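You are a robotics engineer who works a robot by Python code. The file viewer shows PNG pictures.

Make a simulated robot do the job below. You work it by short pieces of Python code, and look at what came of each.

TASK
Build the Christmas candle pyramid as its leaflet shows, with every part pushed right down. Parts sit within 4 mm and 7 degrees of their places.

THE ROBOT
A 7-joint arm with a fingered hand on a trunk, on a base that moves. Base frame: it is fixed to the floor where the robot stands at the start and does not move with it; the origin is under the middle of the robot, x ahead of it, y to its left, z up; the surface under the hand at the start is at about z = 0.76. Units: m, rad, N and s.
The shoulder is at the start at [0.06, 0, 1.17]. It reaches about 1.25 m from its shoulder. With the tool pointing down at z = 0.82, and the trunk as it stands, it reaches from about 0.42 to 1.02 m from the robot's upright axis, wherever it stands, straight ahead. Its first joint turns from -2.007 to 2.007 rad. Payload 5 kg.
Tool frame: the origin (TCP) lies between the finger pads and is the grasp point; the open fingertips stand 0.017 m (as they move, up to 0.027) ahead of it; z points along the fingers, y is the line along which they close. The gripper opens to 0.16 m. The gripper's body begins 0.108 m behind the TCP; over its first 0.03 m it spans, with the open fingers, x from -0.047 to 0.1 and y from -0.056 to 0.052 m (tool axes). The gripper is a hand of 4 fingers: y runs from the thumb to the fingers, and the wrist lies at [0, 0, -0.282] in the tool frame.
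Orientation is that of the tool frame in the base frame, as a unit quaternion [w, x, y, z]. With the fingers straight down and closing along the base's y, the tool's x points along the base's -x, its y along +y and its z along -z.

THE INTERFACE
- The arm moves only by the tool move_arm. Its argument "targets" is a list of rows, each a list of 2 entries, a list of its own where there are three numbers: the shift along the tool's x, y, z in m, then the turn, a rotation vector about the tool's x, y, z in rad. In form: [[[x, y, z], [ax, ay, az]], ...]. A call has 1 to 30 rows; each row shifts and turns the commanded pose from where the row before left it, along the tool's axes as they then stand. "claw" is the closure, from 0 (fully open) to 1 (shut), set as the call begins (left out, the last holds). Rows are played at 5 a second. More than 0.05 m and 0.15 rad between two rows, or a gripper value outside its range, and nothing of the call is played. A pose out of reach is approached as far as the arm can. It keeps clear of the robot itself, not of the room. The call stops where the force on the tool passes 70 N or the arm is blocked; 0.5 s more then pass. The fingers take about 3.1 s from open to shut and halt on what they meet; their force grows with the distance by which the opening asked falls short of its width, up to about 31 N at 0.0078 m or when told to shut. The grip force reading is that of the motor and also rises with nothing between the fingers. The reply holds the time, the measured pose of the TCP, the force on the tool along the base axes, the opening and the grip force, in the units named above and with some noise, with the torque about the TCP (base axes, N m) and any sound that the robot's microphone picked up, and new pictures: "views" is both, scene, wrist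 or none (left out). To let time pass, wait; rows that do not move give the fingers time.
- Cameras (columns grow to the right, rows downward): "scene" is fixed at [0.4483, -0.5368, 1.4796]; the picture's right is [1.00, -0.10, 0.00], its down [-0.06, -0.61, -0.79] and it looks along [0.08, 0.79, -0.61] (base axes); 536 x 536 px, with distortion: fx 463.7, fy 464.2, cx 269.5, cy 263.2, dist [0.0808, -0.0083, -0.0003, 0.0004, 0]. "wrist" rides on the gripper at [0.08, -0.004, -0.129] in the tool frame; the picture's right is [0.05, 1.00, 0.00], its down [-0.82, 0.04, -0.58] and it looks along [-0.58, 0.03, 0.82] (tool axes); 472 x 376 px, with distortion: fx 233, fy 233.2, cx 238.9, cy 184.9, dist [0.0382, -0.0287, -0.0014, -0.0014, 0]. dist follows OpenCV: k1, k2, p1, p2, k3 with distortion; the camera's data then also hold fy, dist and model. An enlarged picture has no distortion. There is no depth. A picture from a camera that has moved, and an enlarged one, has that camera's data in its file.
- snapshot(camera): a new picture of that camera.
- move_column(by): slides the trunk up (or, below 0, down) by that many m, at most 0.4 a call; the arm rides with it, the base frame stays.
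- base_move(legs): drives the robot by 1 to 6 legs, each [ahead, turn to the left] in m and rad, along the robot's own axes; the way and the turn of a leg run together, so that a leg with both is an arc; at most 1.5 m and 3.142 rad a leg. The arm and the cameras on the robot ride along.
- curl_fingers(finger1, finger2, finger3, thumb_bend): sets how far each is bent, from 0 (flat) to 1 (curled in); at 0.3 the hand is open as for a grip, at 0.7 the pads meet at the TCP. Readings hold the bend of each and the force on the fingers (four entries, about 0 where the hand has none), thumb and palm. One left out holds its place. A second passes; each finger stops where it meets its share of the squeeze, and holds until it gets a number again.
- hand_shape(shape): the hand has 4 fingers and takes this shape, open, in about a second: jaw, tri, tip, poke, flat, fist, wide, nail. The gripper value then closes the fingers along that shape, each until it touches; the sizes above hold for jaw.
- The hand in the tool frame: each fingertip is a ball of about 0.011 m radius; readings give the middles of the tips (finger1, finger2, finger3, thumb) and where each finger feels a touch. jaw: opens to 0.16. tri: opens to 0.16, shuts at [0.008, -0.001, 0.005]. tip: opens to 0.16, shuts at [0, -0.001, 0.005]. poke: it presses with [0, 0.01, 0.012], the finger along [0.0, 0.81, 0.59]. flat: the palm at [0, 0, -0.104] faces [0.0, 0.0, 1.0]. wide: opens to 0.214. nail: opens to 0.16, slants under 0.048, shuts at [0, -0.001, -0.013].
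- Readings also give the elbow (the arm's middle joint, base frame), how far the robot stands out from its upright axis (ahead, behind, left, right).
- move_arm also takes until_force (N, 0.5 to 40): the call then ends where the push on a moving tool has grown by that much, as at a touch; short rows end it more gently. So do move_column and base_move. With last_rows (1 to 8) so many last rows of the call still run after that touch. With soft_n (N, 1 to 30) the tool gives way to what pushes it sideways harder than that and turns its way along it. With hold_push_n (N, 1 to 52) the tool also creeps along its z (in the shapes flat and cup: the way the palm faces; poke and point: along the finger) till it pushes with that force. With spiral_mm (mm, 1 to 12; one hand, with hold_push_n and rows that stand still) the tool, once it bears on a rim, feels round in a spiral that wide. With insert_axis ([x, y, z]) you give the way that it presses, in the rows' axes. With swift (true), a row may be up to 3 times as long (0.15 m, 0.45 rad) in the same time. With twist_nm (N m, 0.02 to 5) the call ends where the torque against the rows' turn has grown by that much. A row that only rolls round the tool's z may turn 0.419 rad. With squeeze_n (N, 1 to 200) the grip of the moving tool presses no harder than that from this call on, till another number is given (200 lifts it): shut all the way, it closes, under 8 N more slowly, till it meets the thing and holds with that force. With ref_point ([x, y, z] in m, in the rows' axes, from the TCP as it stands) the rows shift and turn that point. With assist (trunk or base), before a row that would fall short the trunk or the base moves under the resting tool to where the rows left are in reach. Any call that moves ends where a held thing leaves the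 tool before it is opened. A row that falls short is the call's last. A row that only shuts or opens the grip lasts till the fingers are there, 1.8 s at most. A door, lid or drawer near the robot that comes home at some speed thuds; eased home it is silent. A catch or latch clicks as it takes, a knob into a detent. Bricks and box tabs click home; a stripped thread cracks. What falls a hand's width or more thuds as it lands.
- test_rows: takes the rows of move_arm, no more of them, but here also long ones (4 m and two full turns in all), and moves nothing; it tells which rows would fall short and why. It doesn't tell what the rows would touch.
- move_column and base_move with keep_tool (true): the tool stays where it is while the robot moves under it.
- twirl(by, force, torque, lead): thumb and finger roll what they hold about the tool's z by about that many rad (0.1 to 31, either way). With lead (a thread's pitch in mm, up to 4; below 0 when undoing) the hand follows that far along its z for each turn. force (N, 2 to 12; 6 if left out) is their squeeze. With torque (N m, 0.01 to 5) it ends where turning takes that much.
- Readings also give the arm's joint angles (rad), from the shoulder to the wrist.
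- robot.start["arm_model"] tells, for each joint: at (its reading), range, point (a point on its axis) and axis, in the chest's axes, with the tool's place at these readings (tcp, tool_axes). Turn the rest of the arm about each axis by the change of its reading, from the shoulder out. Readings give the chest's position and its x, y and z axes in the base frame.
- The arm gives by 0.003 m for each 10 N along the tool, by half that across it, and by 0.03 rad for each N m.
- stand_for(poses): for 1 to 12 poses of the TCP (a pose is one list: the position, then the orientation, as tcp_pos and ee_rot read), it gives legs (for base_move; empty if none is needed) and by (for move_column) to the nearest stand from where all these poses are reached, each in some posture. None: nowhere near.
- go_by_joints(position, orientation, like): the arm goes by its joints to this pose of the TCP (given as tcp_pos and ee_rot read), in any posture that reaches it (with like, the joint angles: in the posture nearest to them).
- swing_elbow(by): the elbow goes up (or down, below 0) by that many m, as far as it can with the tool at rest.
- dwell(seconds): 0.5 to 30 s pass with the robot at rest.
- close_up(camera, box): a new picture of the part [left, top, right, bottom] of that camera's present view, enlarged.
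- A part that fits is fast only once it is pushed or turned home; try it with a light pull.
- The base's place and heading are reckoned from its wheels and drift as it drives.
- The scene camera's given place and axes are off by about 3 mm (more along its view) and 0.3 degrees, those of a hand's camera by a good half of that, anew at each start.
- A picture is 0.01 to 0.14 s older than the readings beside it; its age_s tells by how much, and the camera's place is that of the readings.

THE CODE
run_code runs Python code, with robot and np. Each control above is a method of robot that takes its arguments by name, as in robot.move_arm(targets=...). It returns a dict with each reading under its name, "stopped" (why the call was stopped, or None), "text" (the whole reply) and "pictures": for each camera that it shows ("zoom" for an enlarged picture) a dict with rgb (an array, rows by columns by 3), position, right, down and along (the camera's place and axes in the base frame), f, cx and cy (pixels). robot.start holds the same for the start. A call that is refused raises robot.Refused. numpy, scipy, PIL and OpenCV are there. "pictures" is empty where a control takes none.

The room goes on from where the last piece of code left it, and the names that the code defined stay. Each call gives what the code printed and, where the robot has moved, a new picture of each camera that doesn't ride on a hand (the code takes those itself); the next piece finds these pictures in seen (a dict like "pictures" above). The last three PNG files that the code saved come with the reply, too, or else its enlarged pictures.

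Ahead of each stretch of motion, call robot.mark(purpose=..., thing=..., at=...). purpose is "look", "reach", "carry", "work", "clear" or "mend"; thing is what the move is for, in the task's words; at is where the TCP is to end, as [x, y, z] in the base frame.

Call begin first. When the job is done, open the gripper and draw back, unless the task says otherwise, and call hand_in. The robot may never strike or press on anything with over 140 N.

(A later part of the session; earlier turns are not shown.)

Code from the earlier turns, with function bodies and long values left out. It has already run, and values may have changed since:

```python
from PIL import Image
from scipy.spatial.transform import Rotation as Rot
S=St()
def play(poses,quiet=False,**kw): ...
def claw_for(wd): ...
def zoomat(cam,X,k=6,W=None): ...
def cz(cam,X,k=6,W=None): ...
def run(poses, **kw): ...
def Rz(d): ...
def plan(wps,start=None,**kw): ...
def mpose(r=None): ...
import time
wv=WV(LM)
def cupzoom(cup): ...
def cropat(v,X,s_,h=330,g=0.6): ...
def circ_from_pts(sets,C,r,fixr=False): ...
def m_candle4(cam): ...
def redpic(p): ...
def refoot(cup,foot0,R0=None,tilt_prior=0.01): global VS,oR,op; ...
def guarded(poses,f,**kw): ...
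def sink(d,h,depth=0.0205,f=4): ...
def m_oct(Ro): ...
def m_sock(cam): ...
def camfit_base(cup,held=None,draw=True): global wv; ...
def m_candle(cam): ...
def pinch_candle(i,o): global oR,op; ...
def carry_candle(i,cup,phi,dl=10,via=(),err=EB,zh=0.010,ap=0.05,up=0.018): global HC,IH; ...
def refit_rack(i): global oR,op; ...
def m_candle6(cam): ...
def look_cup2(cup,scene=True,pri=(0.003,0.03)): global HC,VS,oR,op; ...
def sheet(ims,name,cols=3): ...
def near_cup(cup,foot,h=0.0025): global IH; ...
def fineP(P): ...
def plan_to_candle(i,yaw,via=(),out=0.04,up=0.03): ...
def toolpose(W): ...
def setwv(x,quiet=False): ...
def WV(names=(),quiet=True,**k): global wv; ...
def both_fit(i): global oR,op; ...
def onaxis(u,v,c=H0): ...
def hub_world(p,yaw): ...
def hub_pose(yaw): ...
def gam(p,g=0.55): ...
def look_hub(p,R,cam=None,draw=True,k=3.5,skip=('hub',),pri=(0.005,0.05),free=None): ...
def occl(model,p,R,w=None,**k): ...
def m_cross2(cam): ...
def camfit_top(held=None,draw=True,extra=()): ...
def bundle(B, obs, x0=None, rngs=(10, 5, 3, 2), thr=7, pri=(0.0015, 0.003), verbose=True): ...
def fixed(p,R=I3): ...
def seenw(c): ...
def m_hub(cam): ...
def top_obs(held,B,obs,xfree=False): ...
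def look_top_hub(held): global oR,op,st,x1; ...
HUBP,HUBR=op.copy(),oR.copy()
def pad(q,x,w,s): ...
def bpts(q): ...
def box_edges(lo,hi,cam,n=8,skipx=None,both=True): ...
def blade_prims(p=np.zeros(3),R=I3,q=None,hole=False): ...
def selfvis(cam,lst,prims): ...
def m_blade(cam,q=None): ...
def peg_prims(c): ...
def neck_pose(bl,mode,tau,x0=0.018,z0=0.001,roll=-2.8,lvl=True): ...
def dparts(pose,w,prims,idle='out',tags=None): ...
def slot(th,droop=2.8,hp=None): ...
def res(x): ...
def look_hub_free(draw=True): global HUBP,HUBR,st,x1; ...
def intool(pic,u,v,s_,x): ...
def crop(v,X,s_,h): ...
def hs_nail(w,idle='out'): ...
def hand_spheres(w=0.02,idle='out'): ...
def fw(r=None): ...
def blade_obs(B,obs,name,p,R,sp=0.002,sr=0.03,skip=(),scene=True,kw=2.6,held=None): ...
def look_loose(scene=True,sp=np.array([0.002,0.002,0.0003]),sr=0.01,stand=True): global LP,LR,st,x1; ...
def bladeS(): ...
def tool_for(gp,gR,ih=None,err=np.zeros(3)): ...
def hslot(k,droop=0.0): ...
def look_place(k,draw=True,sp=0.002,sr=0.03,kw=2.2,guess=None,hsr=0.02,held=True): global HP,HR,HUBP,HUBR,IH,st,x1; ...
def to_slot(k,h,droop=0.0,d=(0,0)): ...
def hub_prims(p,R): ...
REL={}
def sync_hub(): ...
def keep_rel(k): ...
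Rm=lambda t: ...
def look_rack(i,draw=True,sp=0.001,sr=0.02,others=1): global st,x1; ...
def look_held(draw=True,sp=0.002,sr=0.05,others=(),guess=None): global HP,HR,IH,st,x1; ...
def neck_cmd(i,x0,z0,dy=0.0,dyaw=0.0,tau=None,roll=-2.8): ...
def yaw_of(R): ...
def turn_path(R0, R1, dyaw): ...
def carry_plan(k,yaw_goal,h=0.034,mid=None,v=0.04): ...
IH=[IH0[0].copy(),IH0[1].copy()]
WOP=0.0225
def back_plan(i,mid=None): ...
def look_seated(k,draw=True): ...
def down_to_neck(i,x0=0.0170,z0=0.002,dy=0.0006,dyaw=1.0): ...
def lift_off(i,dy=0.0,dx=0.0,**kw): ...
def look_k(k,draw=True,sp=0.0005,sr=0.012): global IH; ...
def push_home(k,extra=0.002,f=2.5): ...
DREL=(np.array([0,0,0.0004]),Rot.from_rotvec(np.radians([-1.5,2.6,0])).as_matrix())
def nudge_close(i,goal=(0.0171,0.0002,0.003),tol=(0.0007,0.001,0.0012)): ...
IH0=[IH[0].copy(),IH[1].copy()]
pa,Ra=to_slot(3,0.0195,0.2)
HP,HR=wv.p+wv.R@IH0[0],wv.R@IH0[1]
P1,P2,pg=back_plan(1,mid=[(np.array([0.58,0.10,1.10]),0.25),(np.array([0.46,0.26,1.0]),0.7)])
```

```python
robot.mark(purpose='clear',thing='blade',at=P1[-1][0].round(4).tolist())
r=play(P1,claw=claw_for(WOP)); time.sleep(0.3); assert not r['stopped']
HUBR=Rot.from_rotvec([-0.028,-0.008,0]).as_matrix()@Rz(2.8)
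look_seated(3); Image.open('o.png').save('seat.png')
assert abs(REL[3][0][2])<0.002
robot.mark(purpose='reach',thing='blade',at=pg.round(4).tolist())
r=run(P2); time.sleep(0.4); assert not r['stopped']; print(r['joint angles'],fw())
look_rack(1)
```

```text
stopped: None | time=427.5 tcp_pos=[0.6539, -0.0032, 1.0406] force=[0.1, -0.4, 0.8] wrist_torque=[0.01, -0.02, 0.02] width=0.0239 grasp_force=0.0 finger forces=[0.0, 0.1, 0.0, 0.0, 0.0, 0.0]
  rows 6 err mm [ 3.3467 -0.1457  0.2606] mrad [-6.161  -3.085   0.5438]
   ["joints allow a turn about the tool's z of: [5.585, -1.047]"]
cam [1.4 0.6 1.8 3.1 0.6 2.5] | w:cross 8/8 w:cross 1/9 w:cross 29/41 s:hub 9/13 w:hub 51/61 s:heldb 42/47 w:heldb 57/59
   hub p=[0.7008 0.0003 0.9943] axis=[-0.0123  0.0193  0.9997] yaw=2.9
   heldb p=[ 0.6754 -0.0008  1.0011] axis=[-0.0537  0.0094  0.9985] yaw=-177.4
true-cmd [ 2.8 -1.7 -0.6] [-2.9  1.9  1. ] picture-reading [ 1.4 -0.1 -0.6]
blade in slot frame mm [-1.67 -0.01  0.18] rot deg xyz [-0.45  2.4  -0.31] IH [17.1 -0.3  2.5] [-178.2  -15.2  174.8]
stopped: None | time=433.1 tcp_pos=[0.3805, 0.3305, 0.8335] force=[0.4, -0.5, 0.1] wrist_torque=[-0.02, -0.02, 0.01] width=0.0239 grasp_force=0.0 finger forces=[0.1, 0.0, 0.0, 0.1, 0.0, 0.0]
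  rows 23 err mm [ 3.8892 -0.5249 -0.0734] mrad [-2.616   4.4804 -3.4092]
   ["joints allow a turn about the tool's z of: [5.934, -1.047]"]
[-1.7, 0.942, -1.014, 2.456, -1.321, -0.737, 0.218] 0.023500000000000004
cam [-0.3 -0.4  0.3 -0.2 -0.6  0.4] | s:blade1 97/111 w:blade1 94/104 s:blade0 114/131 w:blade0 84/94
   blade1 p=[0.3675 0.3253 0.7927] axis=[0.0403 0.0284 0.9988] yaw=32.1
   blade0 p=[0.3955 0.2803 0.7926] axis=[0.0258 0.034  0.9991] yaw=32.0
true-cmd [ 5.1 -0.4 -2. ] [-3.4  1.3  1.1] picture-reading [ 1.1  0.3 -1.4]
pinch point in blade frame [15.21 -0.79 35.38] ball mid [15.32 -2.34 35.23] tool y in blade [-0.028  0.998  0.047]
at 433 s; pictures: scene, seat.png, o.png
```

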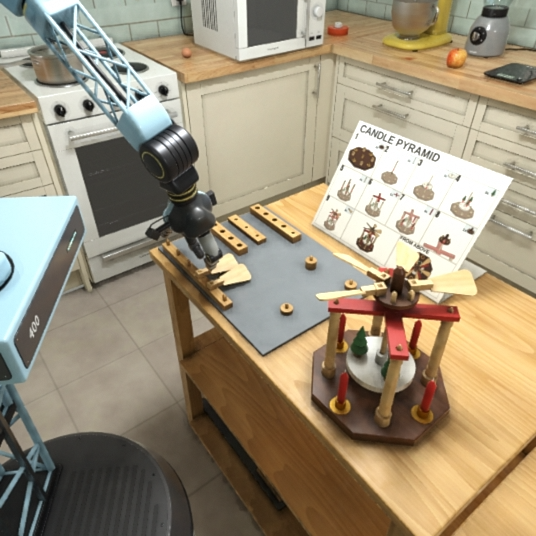

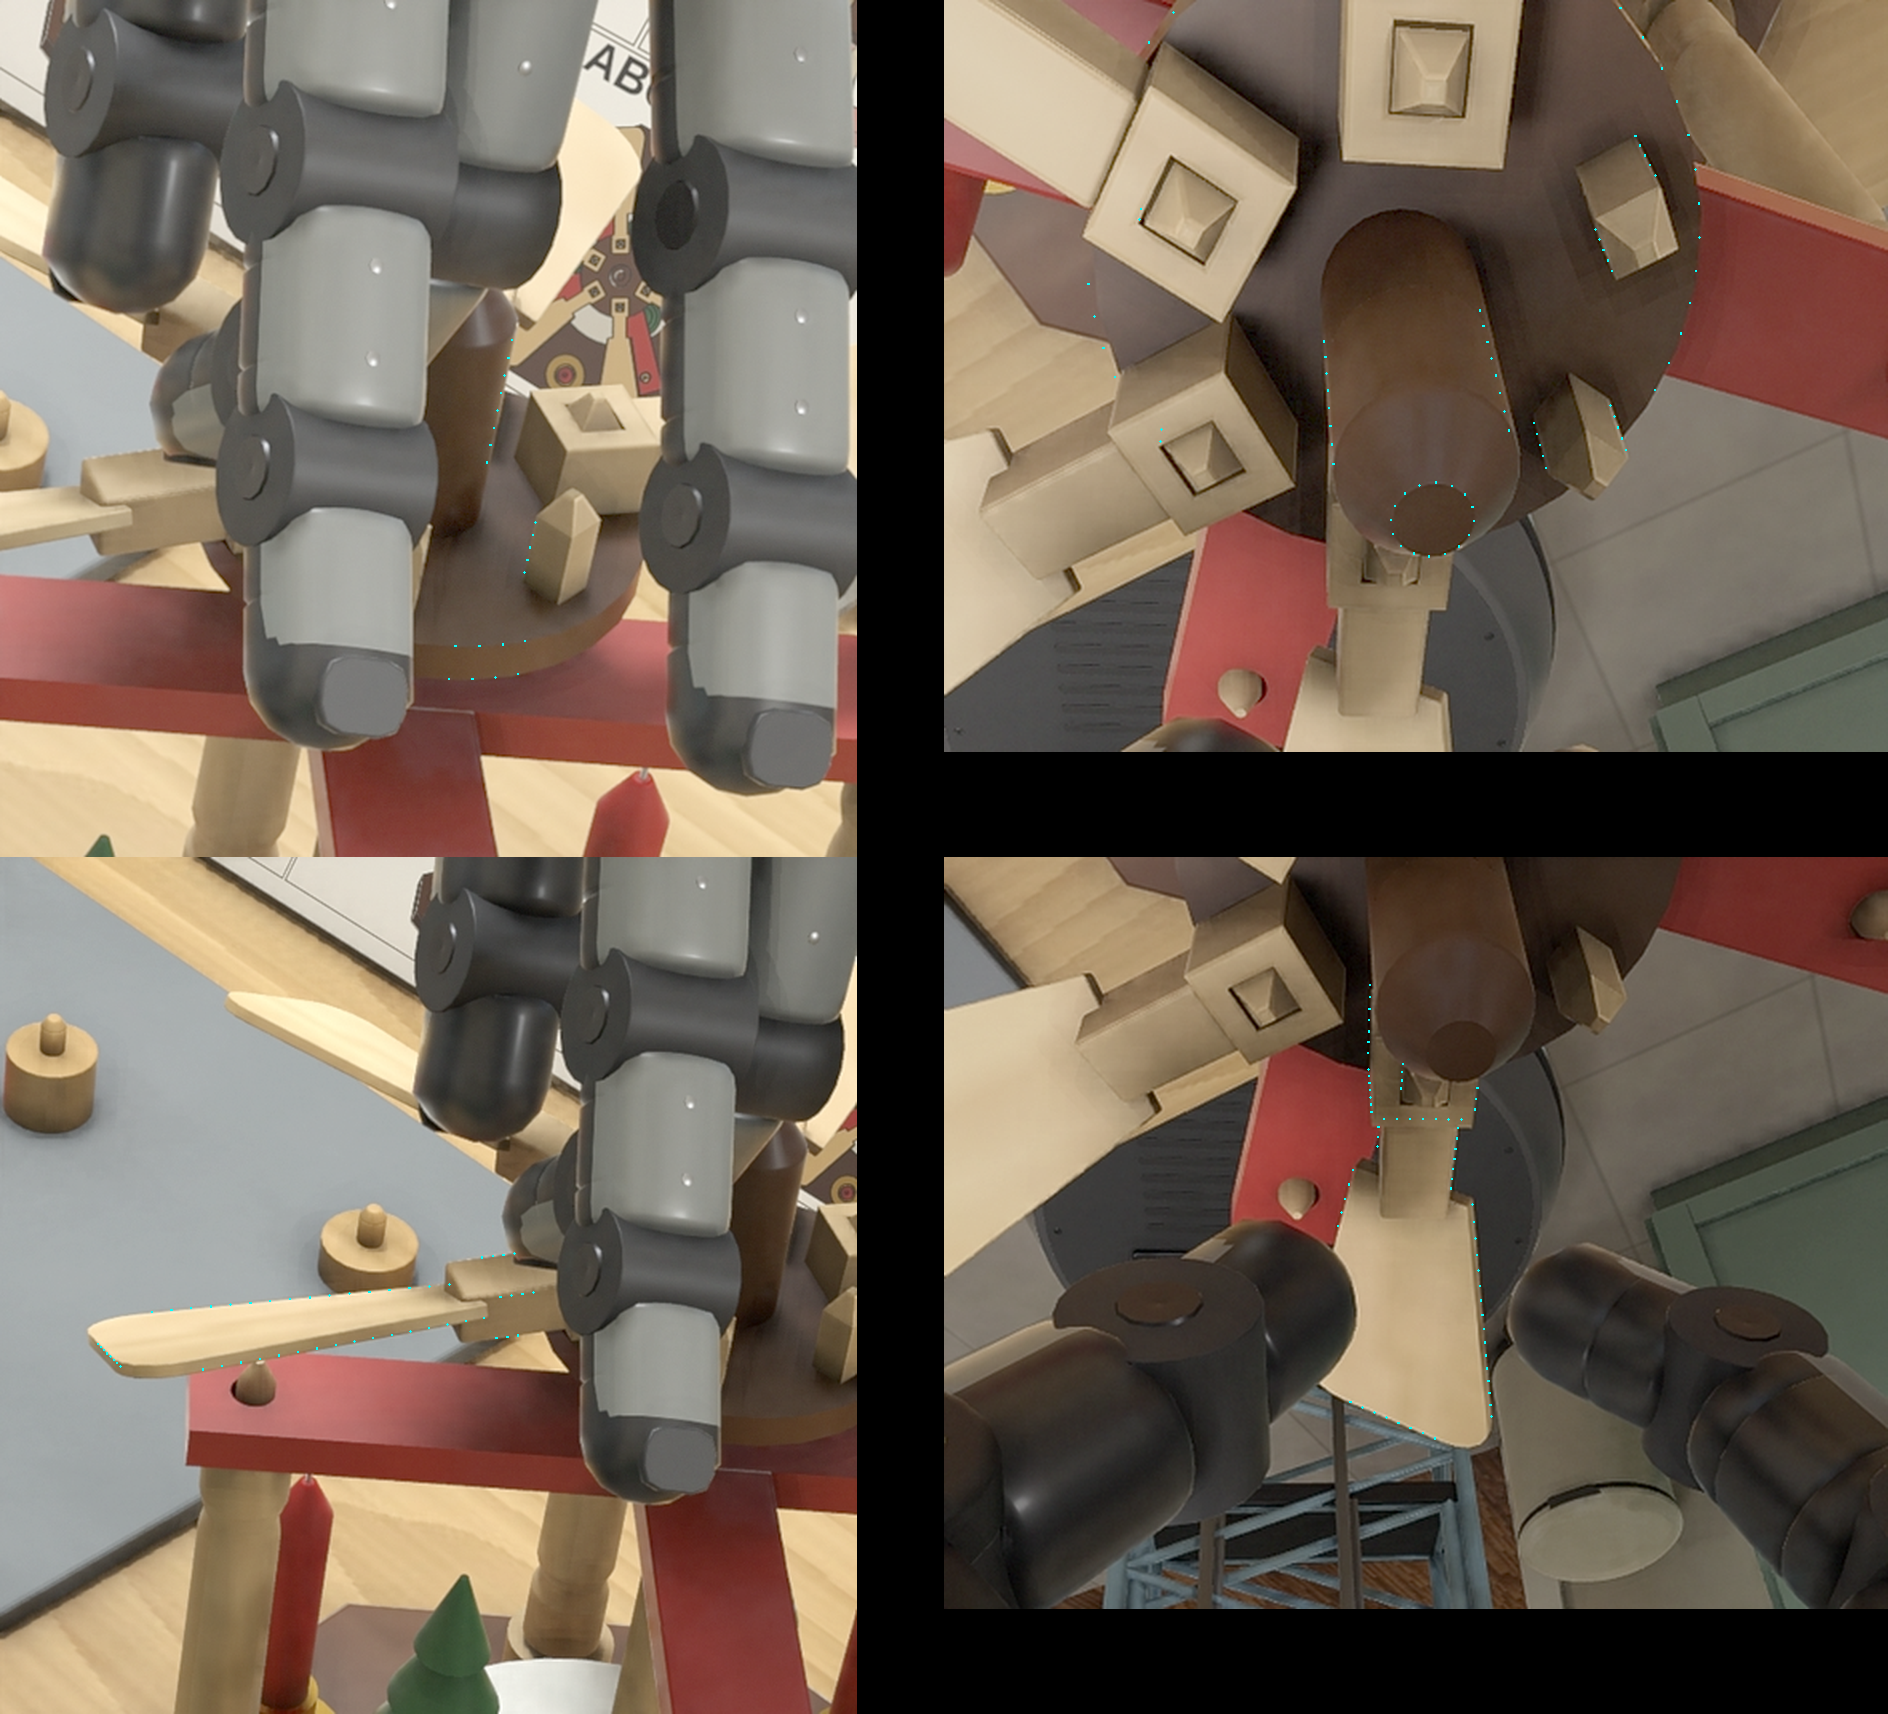

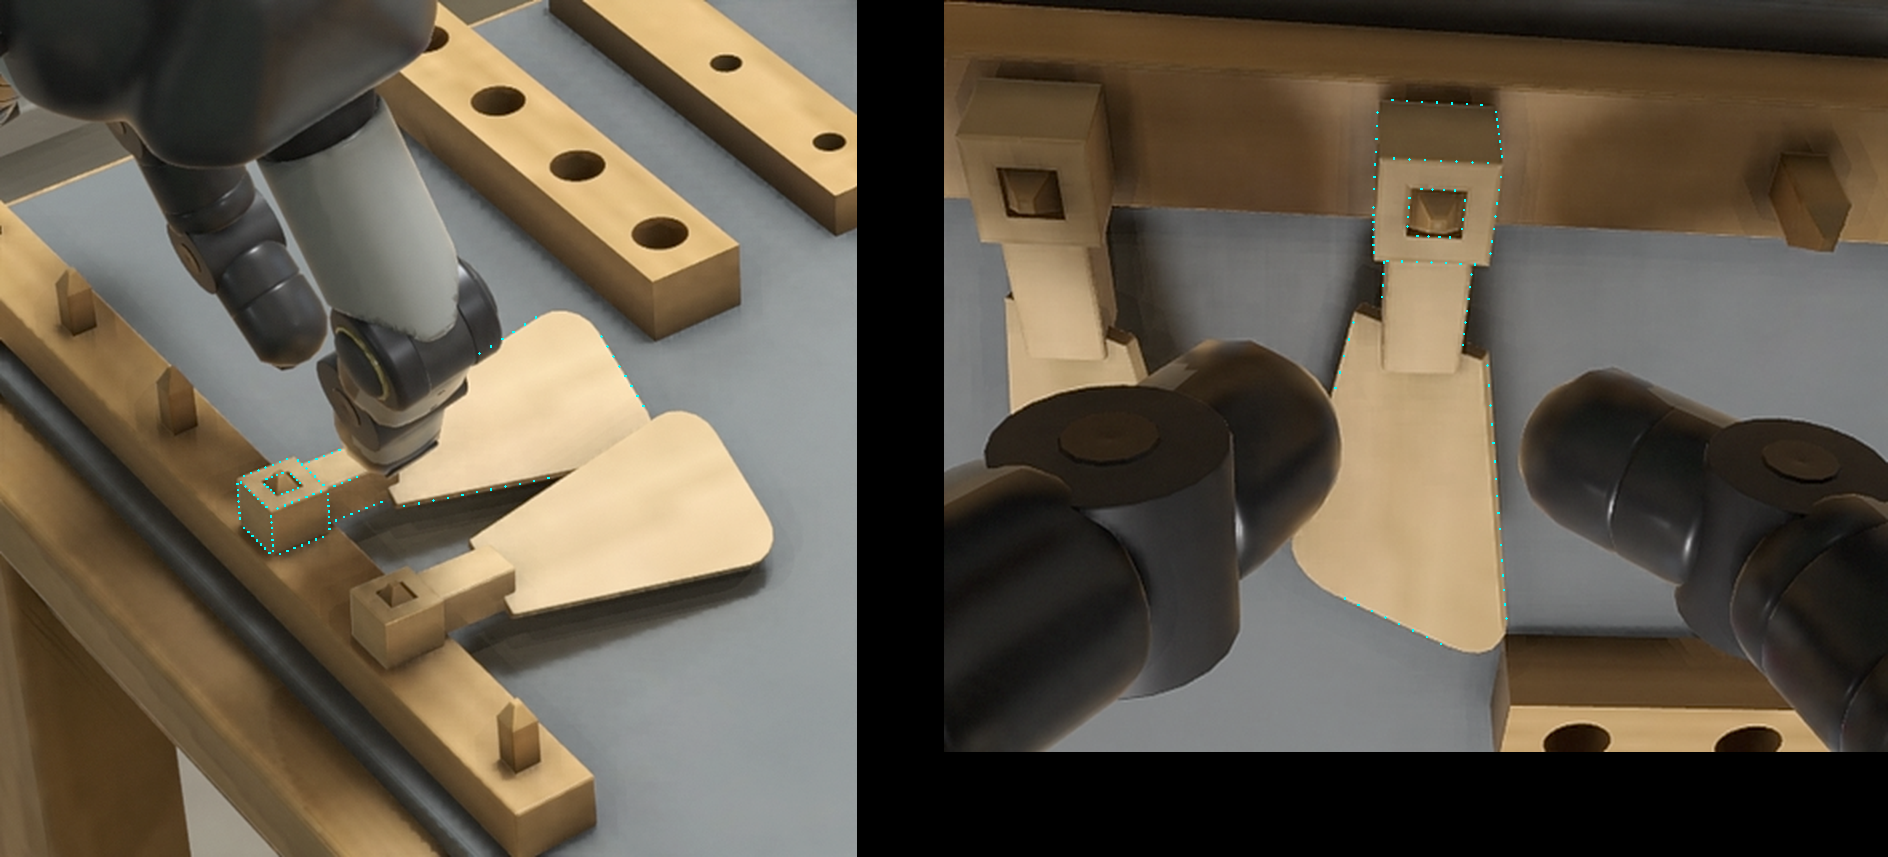

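```python
REL[3]=(np.array([0,0,0.0004]),REL[3][1]); sync_hub()
r=down_to_neck(1,x0=0.0167,z0=0.0025,dy=0.0002,dyaw=0.5)
look_rack(1,draw=False)
r=nudge_close(1)
```

```text
[(-1.4, 'brack', 'thumbtip', 15), (3.4, 'blade1', 'f2tip', 13), (5.8, 'blade0', 'thumb', 15)] every row is in reach
stopped: None | time=434.9 tcp_pos=[0.3806, 0.331, 0.7994] force=[1.2, 0.3, 0.3] wrist_torque=[-0.01, -0.01, 0.04] width=0.024 grasp_force=0.1 finger forces=[0.0, 0.1, 0.0, 0.0, 0.4, 0.0]
  rows 6 err mm [ 4.5863 -0.7153 -1.25  ] mrad [-6.138   2.0069 -4.5753]
   ['touch: [-, -, -, [0.0078, -0.025, 0.0134]]', "joints allow a turn about the tool's z of: [5.934, -0.873]"]
[-1.677, 1.021, -0.962, 2.44, -1.215, -0.763, 0.173]
cam [-0.8 -1.1 -0.   0.8 -0.3 -0.4] | s:blade1 78/89 w:blade1 77/84 s:blade0 102/123 w:blade0 83/89
   blade1 p=[0.3675 0.3252 0.7928] axis=[0.0334 0.0368 0.9988] yaw=32.1
   blade0 p=[0.3954 0.2806 0.7925] axis=[0.0349 0.0312 0.9989] yaw=32.1
true-cmd [ 4.9  0.6 -1.3] [-3.4  2.4 -2.1] picture-reading [0.5 2.2 0.7]
pinch point in blade frame [17.08  1.22  3.12] ball mid [17.19 -0.32  2.94] tool y in blade [-0.019  0.998  0.061]
cam [ 1.1  0.1  0.4  1.6 -1.5 -0.4] | s:blade1 82/87 w:blade1 77/102 s:blade0 102/124 w:blade0 85/86
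   blade1 p=[0.3675 0.3251 0.7928] axis=[0.0385 0.0295 0.9988] yaw=31.9
   blade0 p=[0.3955 0.2802 0.7928] axis=[0.0357 0.0307 0.9989] yaw=32.2
true-cmd [ 5.   0.1 -0.6] [-5.   3.1 -0. ] picture-reading [ 1.1 -1.  -0.9]
pinch point in blade frame [16.97 -0.15  3.68] ball mid [17.09 -1.69  3.51] tool y in blade [-0.024  0.998  0.051]
stopped: None | time=437.3 tcp_pos=[0.3807, 0.3306, 0.8007] force=[0.3, -0.9, -0.2] wrist_torque=[0.03, 0.02, -0.01] width=0.0096 grasp_force=13.9 finger forces=[0.0, 12.0, 0.0, 0.0, 12.3, 0.0]
  rows 3 err mm [ 4.1363 -0.2528  0.1568] mrad [-6.3251  1.8978 -2.6663]
   ['mean force: [0.09, -0.27, 0.09]', 'touch: [-, [-0.0004, 0.0059, 0.0051], -, [-0.0009, -0.0053, 0.0039]]', "joints allow a turn about the tool's z of: [6.109, -0.873]"]
[[0.0297, 0.1034, 0.0013], [0.0002, 0.0137, 0.005], [-0.0306, 0.104, 0.0002], [0.0, -0.0157, 0.0023]] [0.2, 0.69, 0.19, 0.68]
cam [ 1.2  0.4  0.6  0.5 -0.7 -0.4] | s:heldb 63/72 w:heldb 55/64 w:blade0 83/95
   heldb p=[0.3673 0.3253 0.7934] axis=[0.0179 0.0345 0.9992] yaw=32.8
   blade0 p=[0.3955 0.2802 0.7928] axis=[0.0384 0.0318 0.9988] yaw=32.1
true-cmd [ 5.1  0.2 -0.8] [-6.2  3.6 -0.3] picture-reading [ 1.1 -1.  -1. ]
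ypr [32.8  1.9 -1.1] pinch in blade [17.2 -0.7  2.6] IH [17.3  0.3  3.5] [-179.5  -13.7  176.1]
touch [None, array([17.6,  5.5,  3. ]), None, array([17.8, -5.7,  3.5])]
at 437 s; pictures: scene, o.png
```

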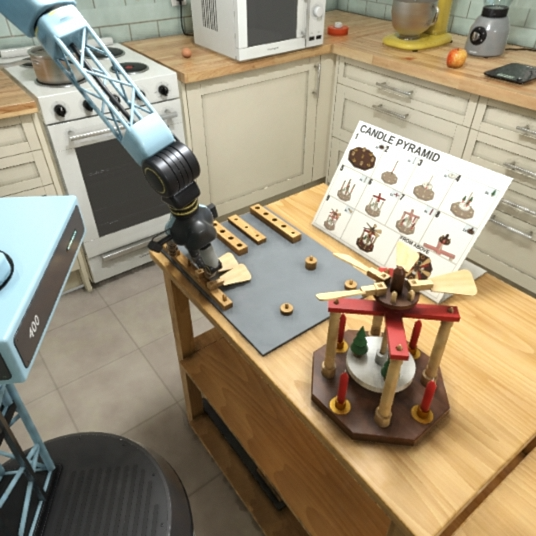

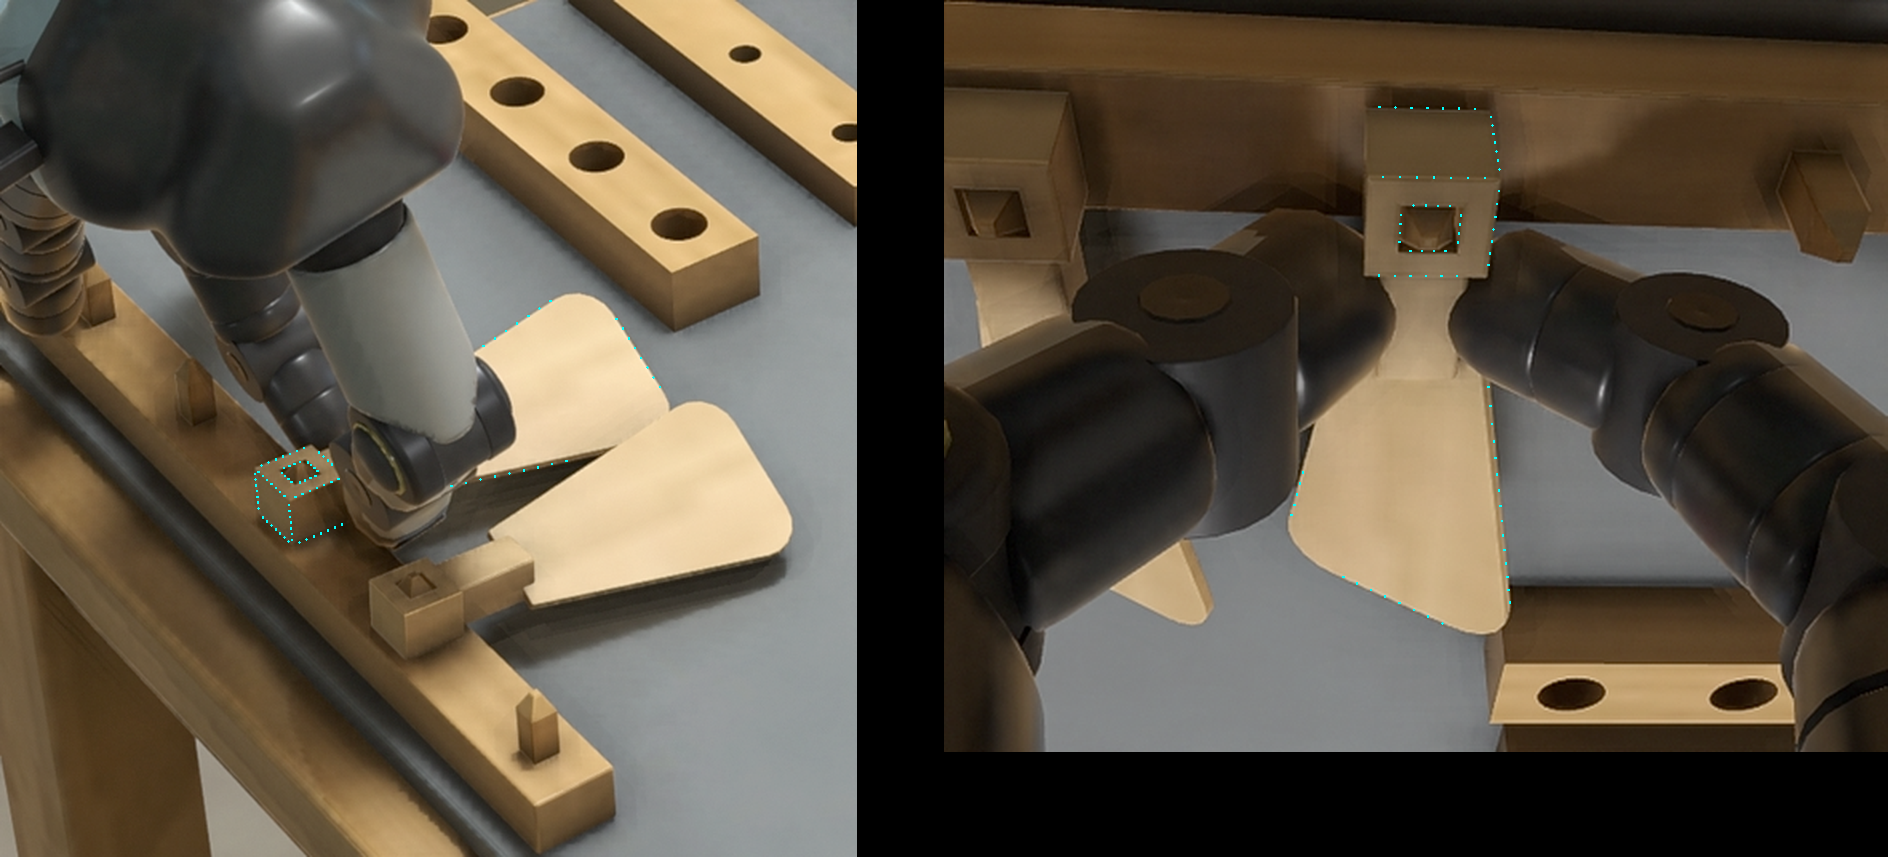

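```python
r=lift_off(1)
IH0=[IH[0].copy(),IH[1].copy()]
def hub_scene(draw='hub.png'):
    global HUBP,HUBR
    v=gam(cz('scene',HUBP+[0,0,0.01],6)); mm=occl(m_hub,HUBP,HUBR,m=0.0005,skip=('spindle','hub'))
    B={'hub':dict(p=HUBP,R=HUBR,sp=0.0005,sr=0.02)}; obs=[('scene',gam(zoomat('scene',HUBP+[0,0,0.01],6)),'hub',mm)]
    x_,st_=bundle(B,obs,rngs=(12,7,4,2.5,2)); HUBP,HUBR=st_['hub']; sync_hub()
    if draw: bundle.draw(0,2).save(draw)
hub_scene()
EH=np.array([0.003,-0.002,-0.0008])
P,pT,RT=carry_plan(4,-27,h=0.030,mid=[(np.array([0.48,0.22,1.0]),0.35),(np.array([0.60,0.04,1.10]),0.8)])
```

```text
stopped: None | time=439.3 tcp_pos=[0.3818, 0.33, 0.827] force=[-0.9, -0.1, 0.1] wrist_torque=[0.01, -0.01, -0.05] width=0.0096 grasp_force=14.0 finger forces=[0.1, 12.0, 0.1, 0.1, 11.9, 0.1]
  rows 7 err mm [ 5.2391 -0.8478  0.4568] mrad [-4.2321  2.5734 -4.3857]
   ['touch: [-, [-0.0005, 0.0063, 0.0046], -, [-0.0005, -0.0056, 0.0041]]', "joints allow a turn about the tool's z of: [5.934, -1.047]"]
cam [-0.9  0.4  1.3  0.8 -0.7  0.6] | s:heldb 84/99 w:heldb 65/75 w:blade0 91/100
   heldb p=[0.367  0.3254 0.8198] axis=[0.0159 0.0455 0.9988] yaw=32.5
   blade0 p=[0.3955 0.2802 0.7929] axis=[0.0323 0.0275 0.9991] yaw=31.6
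true-cmd [ 4.7  0.1 -0.3] [-7.1  2.1 -0.2] picture-reading [-2.1  0.8 -0.2]
ypr [32.5  2.2 -1.7] pinch in blade [17.  -0.7  2.8] IH [17.1  0.4  3.6] [-179.2  -14.   175.5]
touch [None, array([17.3,  5.8,  3.8]), None, array([17.3, -6.1,  3.4])]
cam [0. 0. 0. 0. 0. 0.] | s:hub 86/97
   hub p=[0.7008 0.0001 0.9943] axis=[-0.0126  0.0226  0.9997] yaw=2.7
yaw 123 -> -26
23 path [(7.3, 'hub', 'held', 66), (16.7, 'pb3', 'held', 66), (25.4, 'pegs', 'held', 0)]
seat [(2.0, 'hub', 'thumbtip', 0), (5.9, 'pb3', 'thumbtip', 0), (29.9, 'cross', 'f2tip', 0), (30.4, 'pb2', 'thumb', 0)]
open 0.018 [(3.2, 'hub', 'thumbtip', 0), (4.9, 'pb3', 'thumbtip', 0), (30.3, 'cross', 'f2tip', 0)]
open 0.024 [(2.4, 'pb3', 'thumbtip', 0), (4.2, 'hub', 'thumbtip', 0), (30.6, 'cross', 'f2tip', 0)]
every row is in reach
at 439 s; pictures: scene, o.png, hub.png
```

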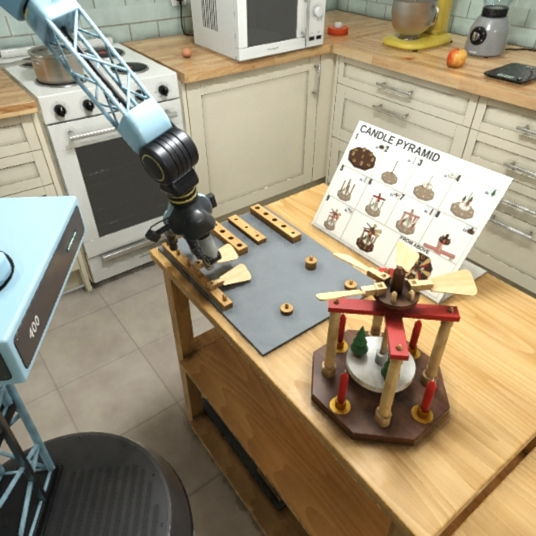

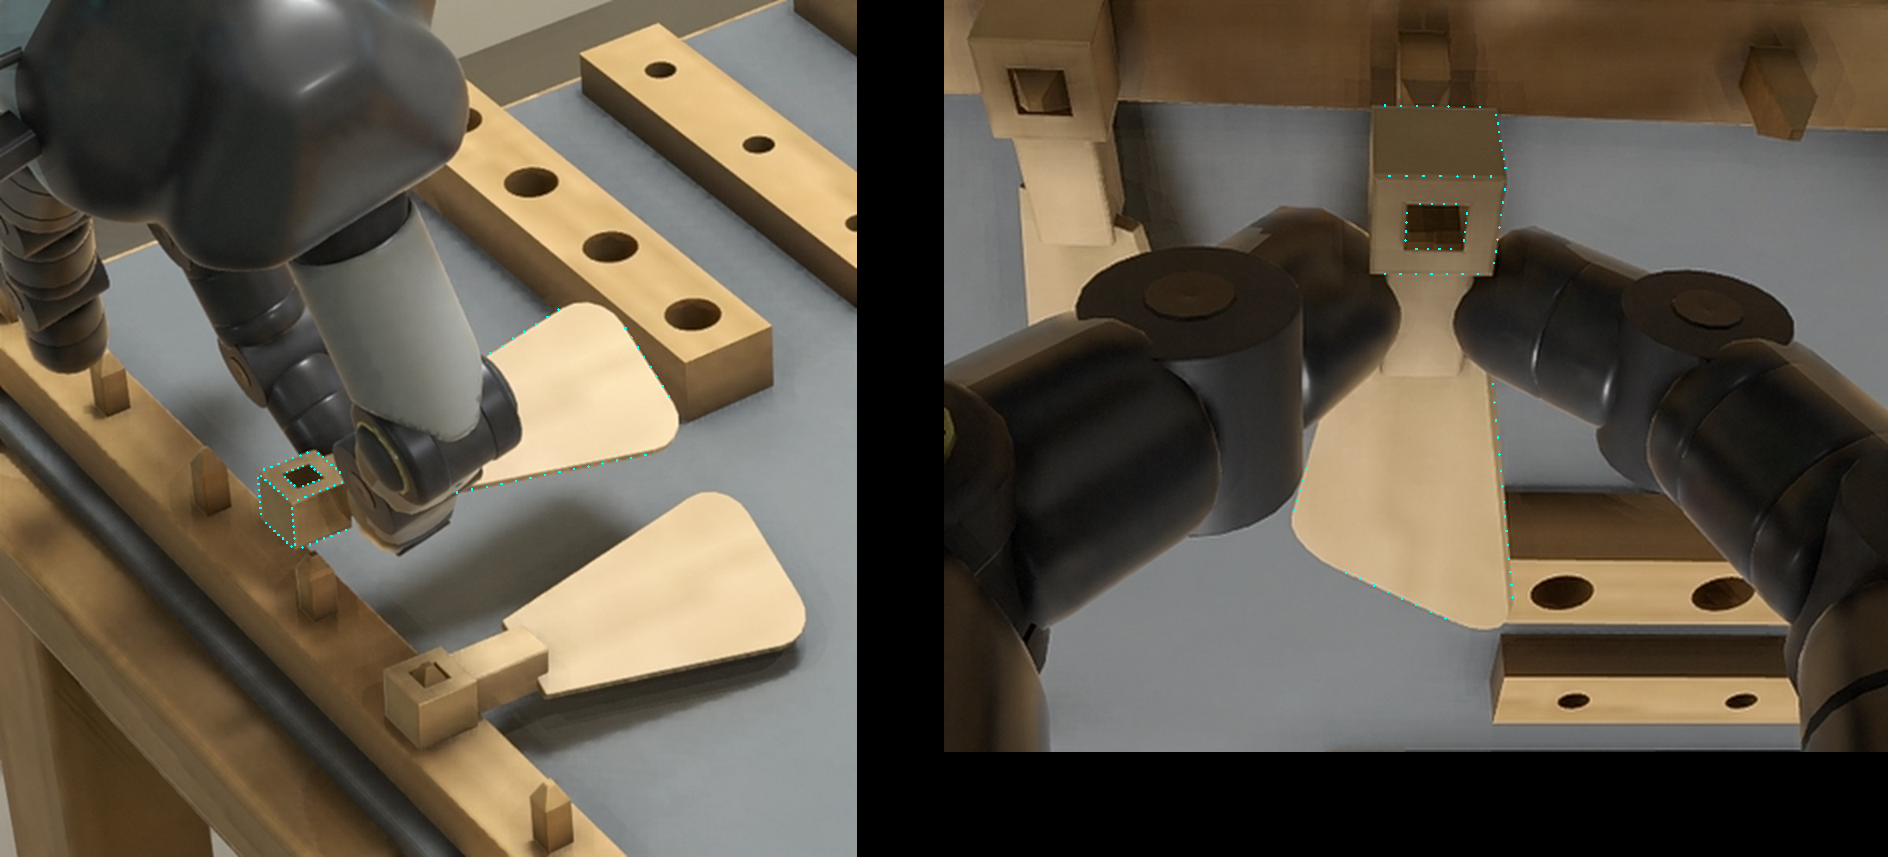

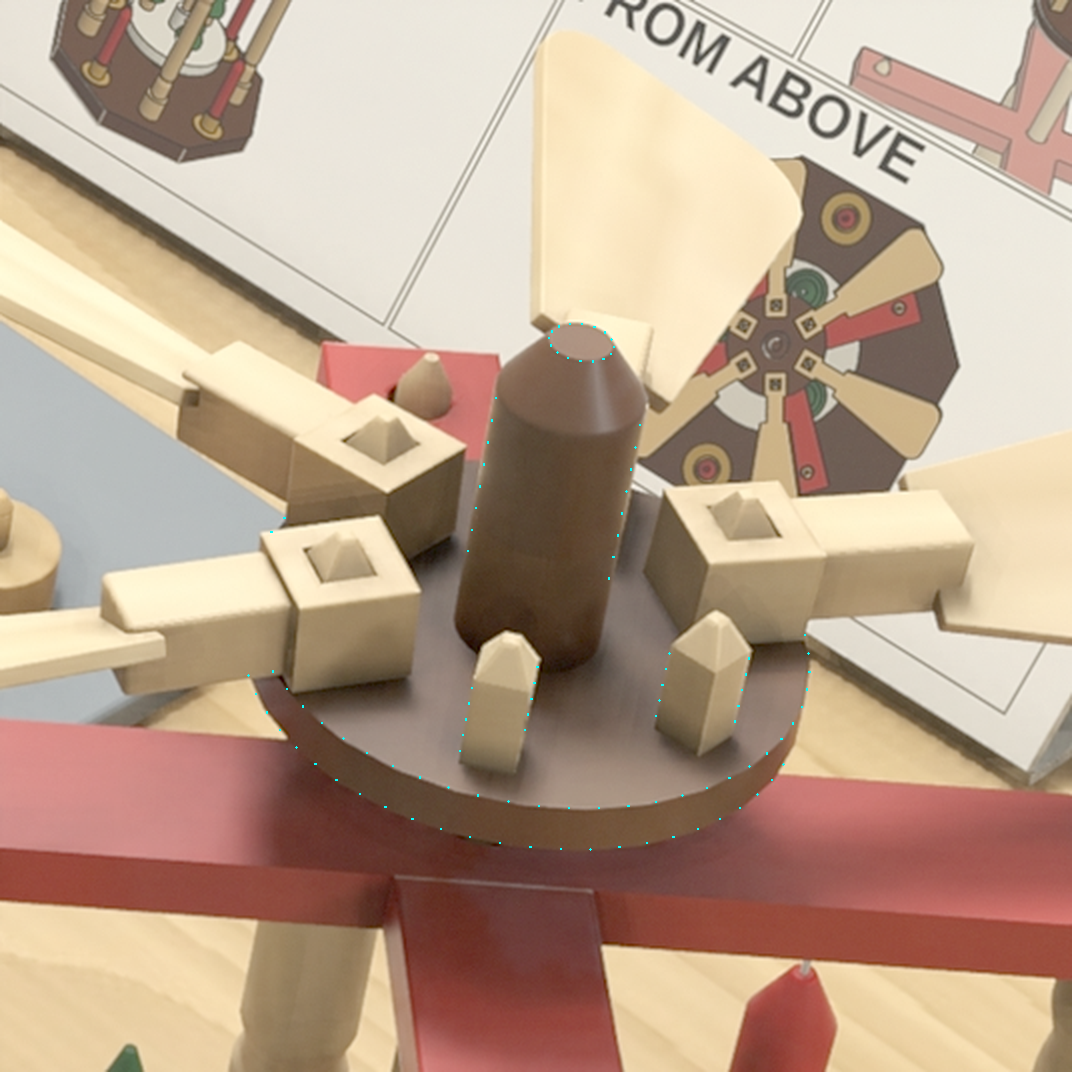

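```python
robot.mark(purpose='carry',thing='blade',at=(pT+EH).round(4).tolist())
r=run(P); time.sleep(0.4); print(r['joint angles'])
look_k(4)
```

```text
stopped: None | time=444.3 tcp_pos=[0.6796, -0.0384, 1.0406] force=[-0.1, 0.6, -0.1] wrist_torque=[-0.07, 0.02, -0.04] width=0.0095 grasp_force=14.0 finger forces=[0.0, 11.8, 0.0, 0.0, 11.7, 0.0]
  rows 23 err mm [3.6309 0.8006 0.9647] mrad [-0.2024  0.3647 -3.6601]
   ['touch: [-, [-0.0004, 0.006, 0.0048], -, [-0.0001, -0.0063, 0.0039]]', "joints allow a turn about the tool's z of: [0.349, -6.283]"]
[-0.974, 1.251, -1.602, 1.857, -2.086, -1.326, 2.77]
cam [-0.9  0.2  1.3  1.4  0.6 -0.5] | w:cross 33/33 w:cross 0/6 w:cross 7/7 w:disc 2/3 s:hub 49/56 w:hub 29/52 s:heldb 73/79 w:heldb 71/79
   disc p=[0.7009 0.0008 0.8282] axis=[0. 0. 1.] yaw=0.0
   hub p=[ 0.7006 -0.0001  0.9942] axis=[-0.0068  0.034   0.9994] yaw=2.8
   heldb p=[ 0.6884 -0.0224  1.0324] axis=[-0.0069  0.0058  1.    ] yaw=-117.4
true-cmd [ 2.9 -1.4 -0.9] [-2.9  4.2 -0.9] picture-reading [ 0.7 -1.5 -1.3]
blade in slot frame mm [-0.61  0.21 30.53] rot deg xyz [-0.73  1.44 -0.25] IH [17.1  0.4  3.6] [-179.2  -14.   175.5]
  in hand now [17.8  0.4  2.6] [-179.1  -14.4  174.9]
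  by rack IH [ 0.22  0.35 29.62] [-0.14  0.98 -0.14]
at 444 s; pictures: scene, o.png
```

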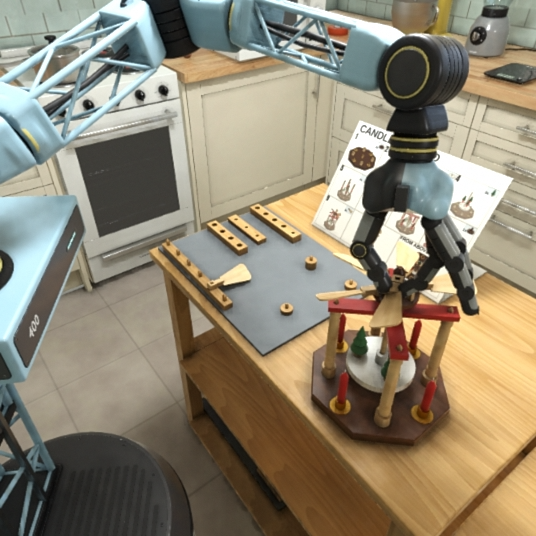

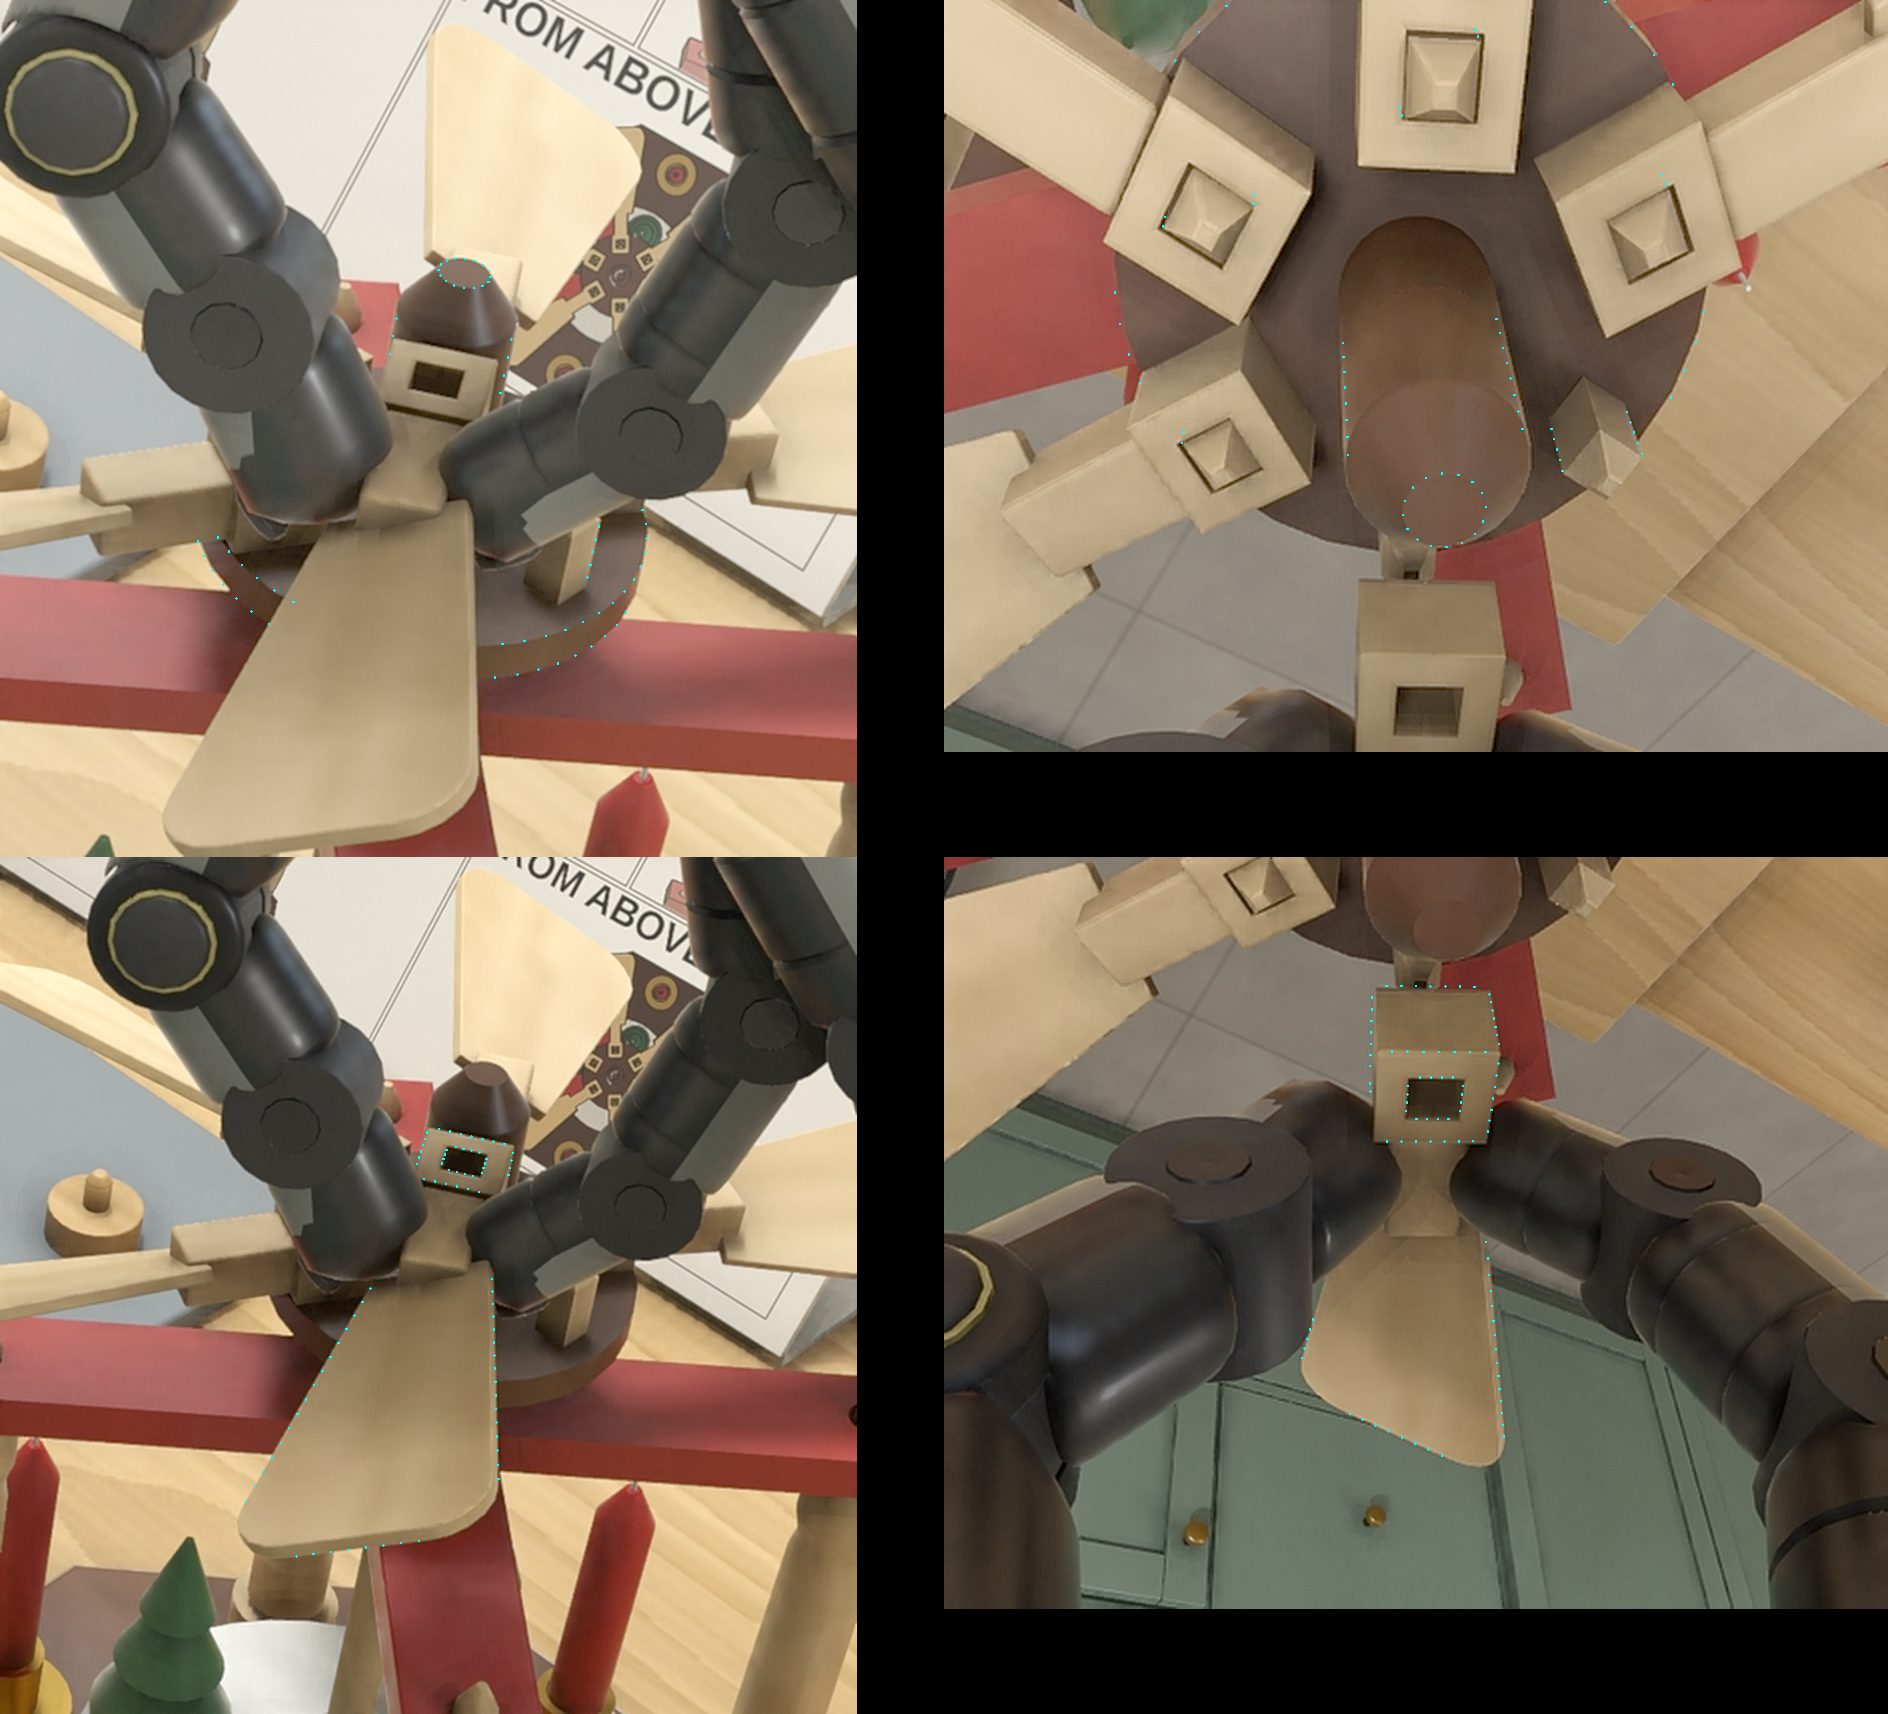

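```python
def push_home(k,extra=0.002,f=2.5,droop=0.2):
    gp,gR=hslot(k); h=(gR.T@(HP-gp))[2]
    pa,Ra=to_slot(k,0.021,droop); pb,_=to_slot(k,-extra,droop)
    robot.mark(purpose='work',thing='blade',at=(pb+wv.err).round(4).tolist()); S.e=mpose()[0]-S.p
    P=([(0.5*(S.p+pa),Ra),(pa,Ra)] if h>0.024 else [])+[(pa+(pb-pa)*t,Ra) for t in (0.17,0.34,0.51,0.66,0.78,0.87,0.94,1.0)]+[(pb,Ra)]*2
    r=guarded(P,f); time.sleep(0.3); return r
HP=0.5*(HP+wv.p+wv.R@IH0[0])
r=push_home(4,extra=0.004,droop=1.0)
HUBR=Rot.from_rotvec([0.01,-0.01,0]).as_matrix()@Rz(2.8)
look_k(4,sp=0.001,sr=0.02)
```

```text
stopped: None | time=446.9 tcp_pos=[0.6788, -0.0407, 1.0071] force=[0.5, -0.2, 1.5] wrist_torque=[0.01, 0.04, -0.02] width=0.0096 grasp_force=13.6 finger forces=[0.1, 12.4, 0.0, 0.0, 12.4, 0.0]
  rows 12 err mm [ 2.9428 -0.3586  1.4036] mrad [ 3.2604  0.3418 -5.8835]
   ['mean force: [0.02, 0.2, 2.02]', 'touch: [-, [-0.0003, 0.0064, 0.0051], -, [-0.0002, -0.0065, 0.0046]]', "joints allow a turn about the tool's z of: [0.349, -6.283]"]
cam [-0.9 -0.3  1.2  0.5 -1.7  0.4] | w:cross 27/29 w:cross 8/8 w:disc 4/9 s:hub 28/31 w:hub 41/48 s:heldb 63/72 w:heldb 30/36
   disc p=[0.7009 0.0006 0.8282] axis=[0. 0. 1.] yaw=0.0
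   hub p=[0.7003 0.0003 0.9943] axis=[-0.0275 -0.0058  0.9996] yaw=3.2
   heldb p=[ 0.689  -0.0222  0.999 ] axis=[-0.0208 -0.0038  0.9998] yaw=-117.4
true-cmd [ 2.7 -1.3  0.7] [ 1.8  0.2 -3.8] picture-reading [ 0.6 -0.4  0.2]
blade in slot frame mm [-1.94  0.2  -1.82] rot deg xyz [-0.29 -0.28 -0.62] IH [17.1  0.4  3.6] [-179.2  -14.   175.5]
  in hand now [19.4  0.4  3.2] [-178.9  -15.4  174.5]
  by rack IH [ 0.36  0.21 -1.66] [ 0.65 -1.7  -0.38]
at 447 s; pictures: scene, o.png
```

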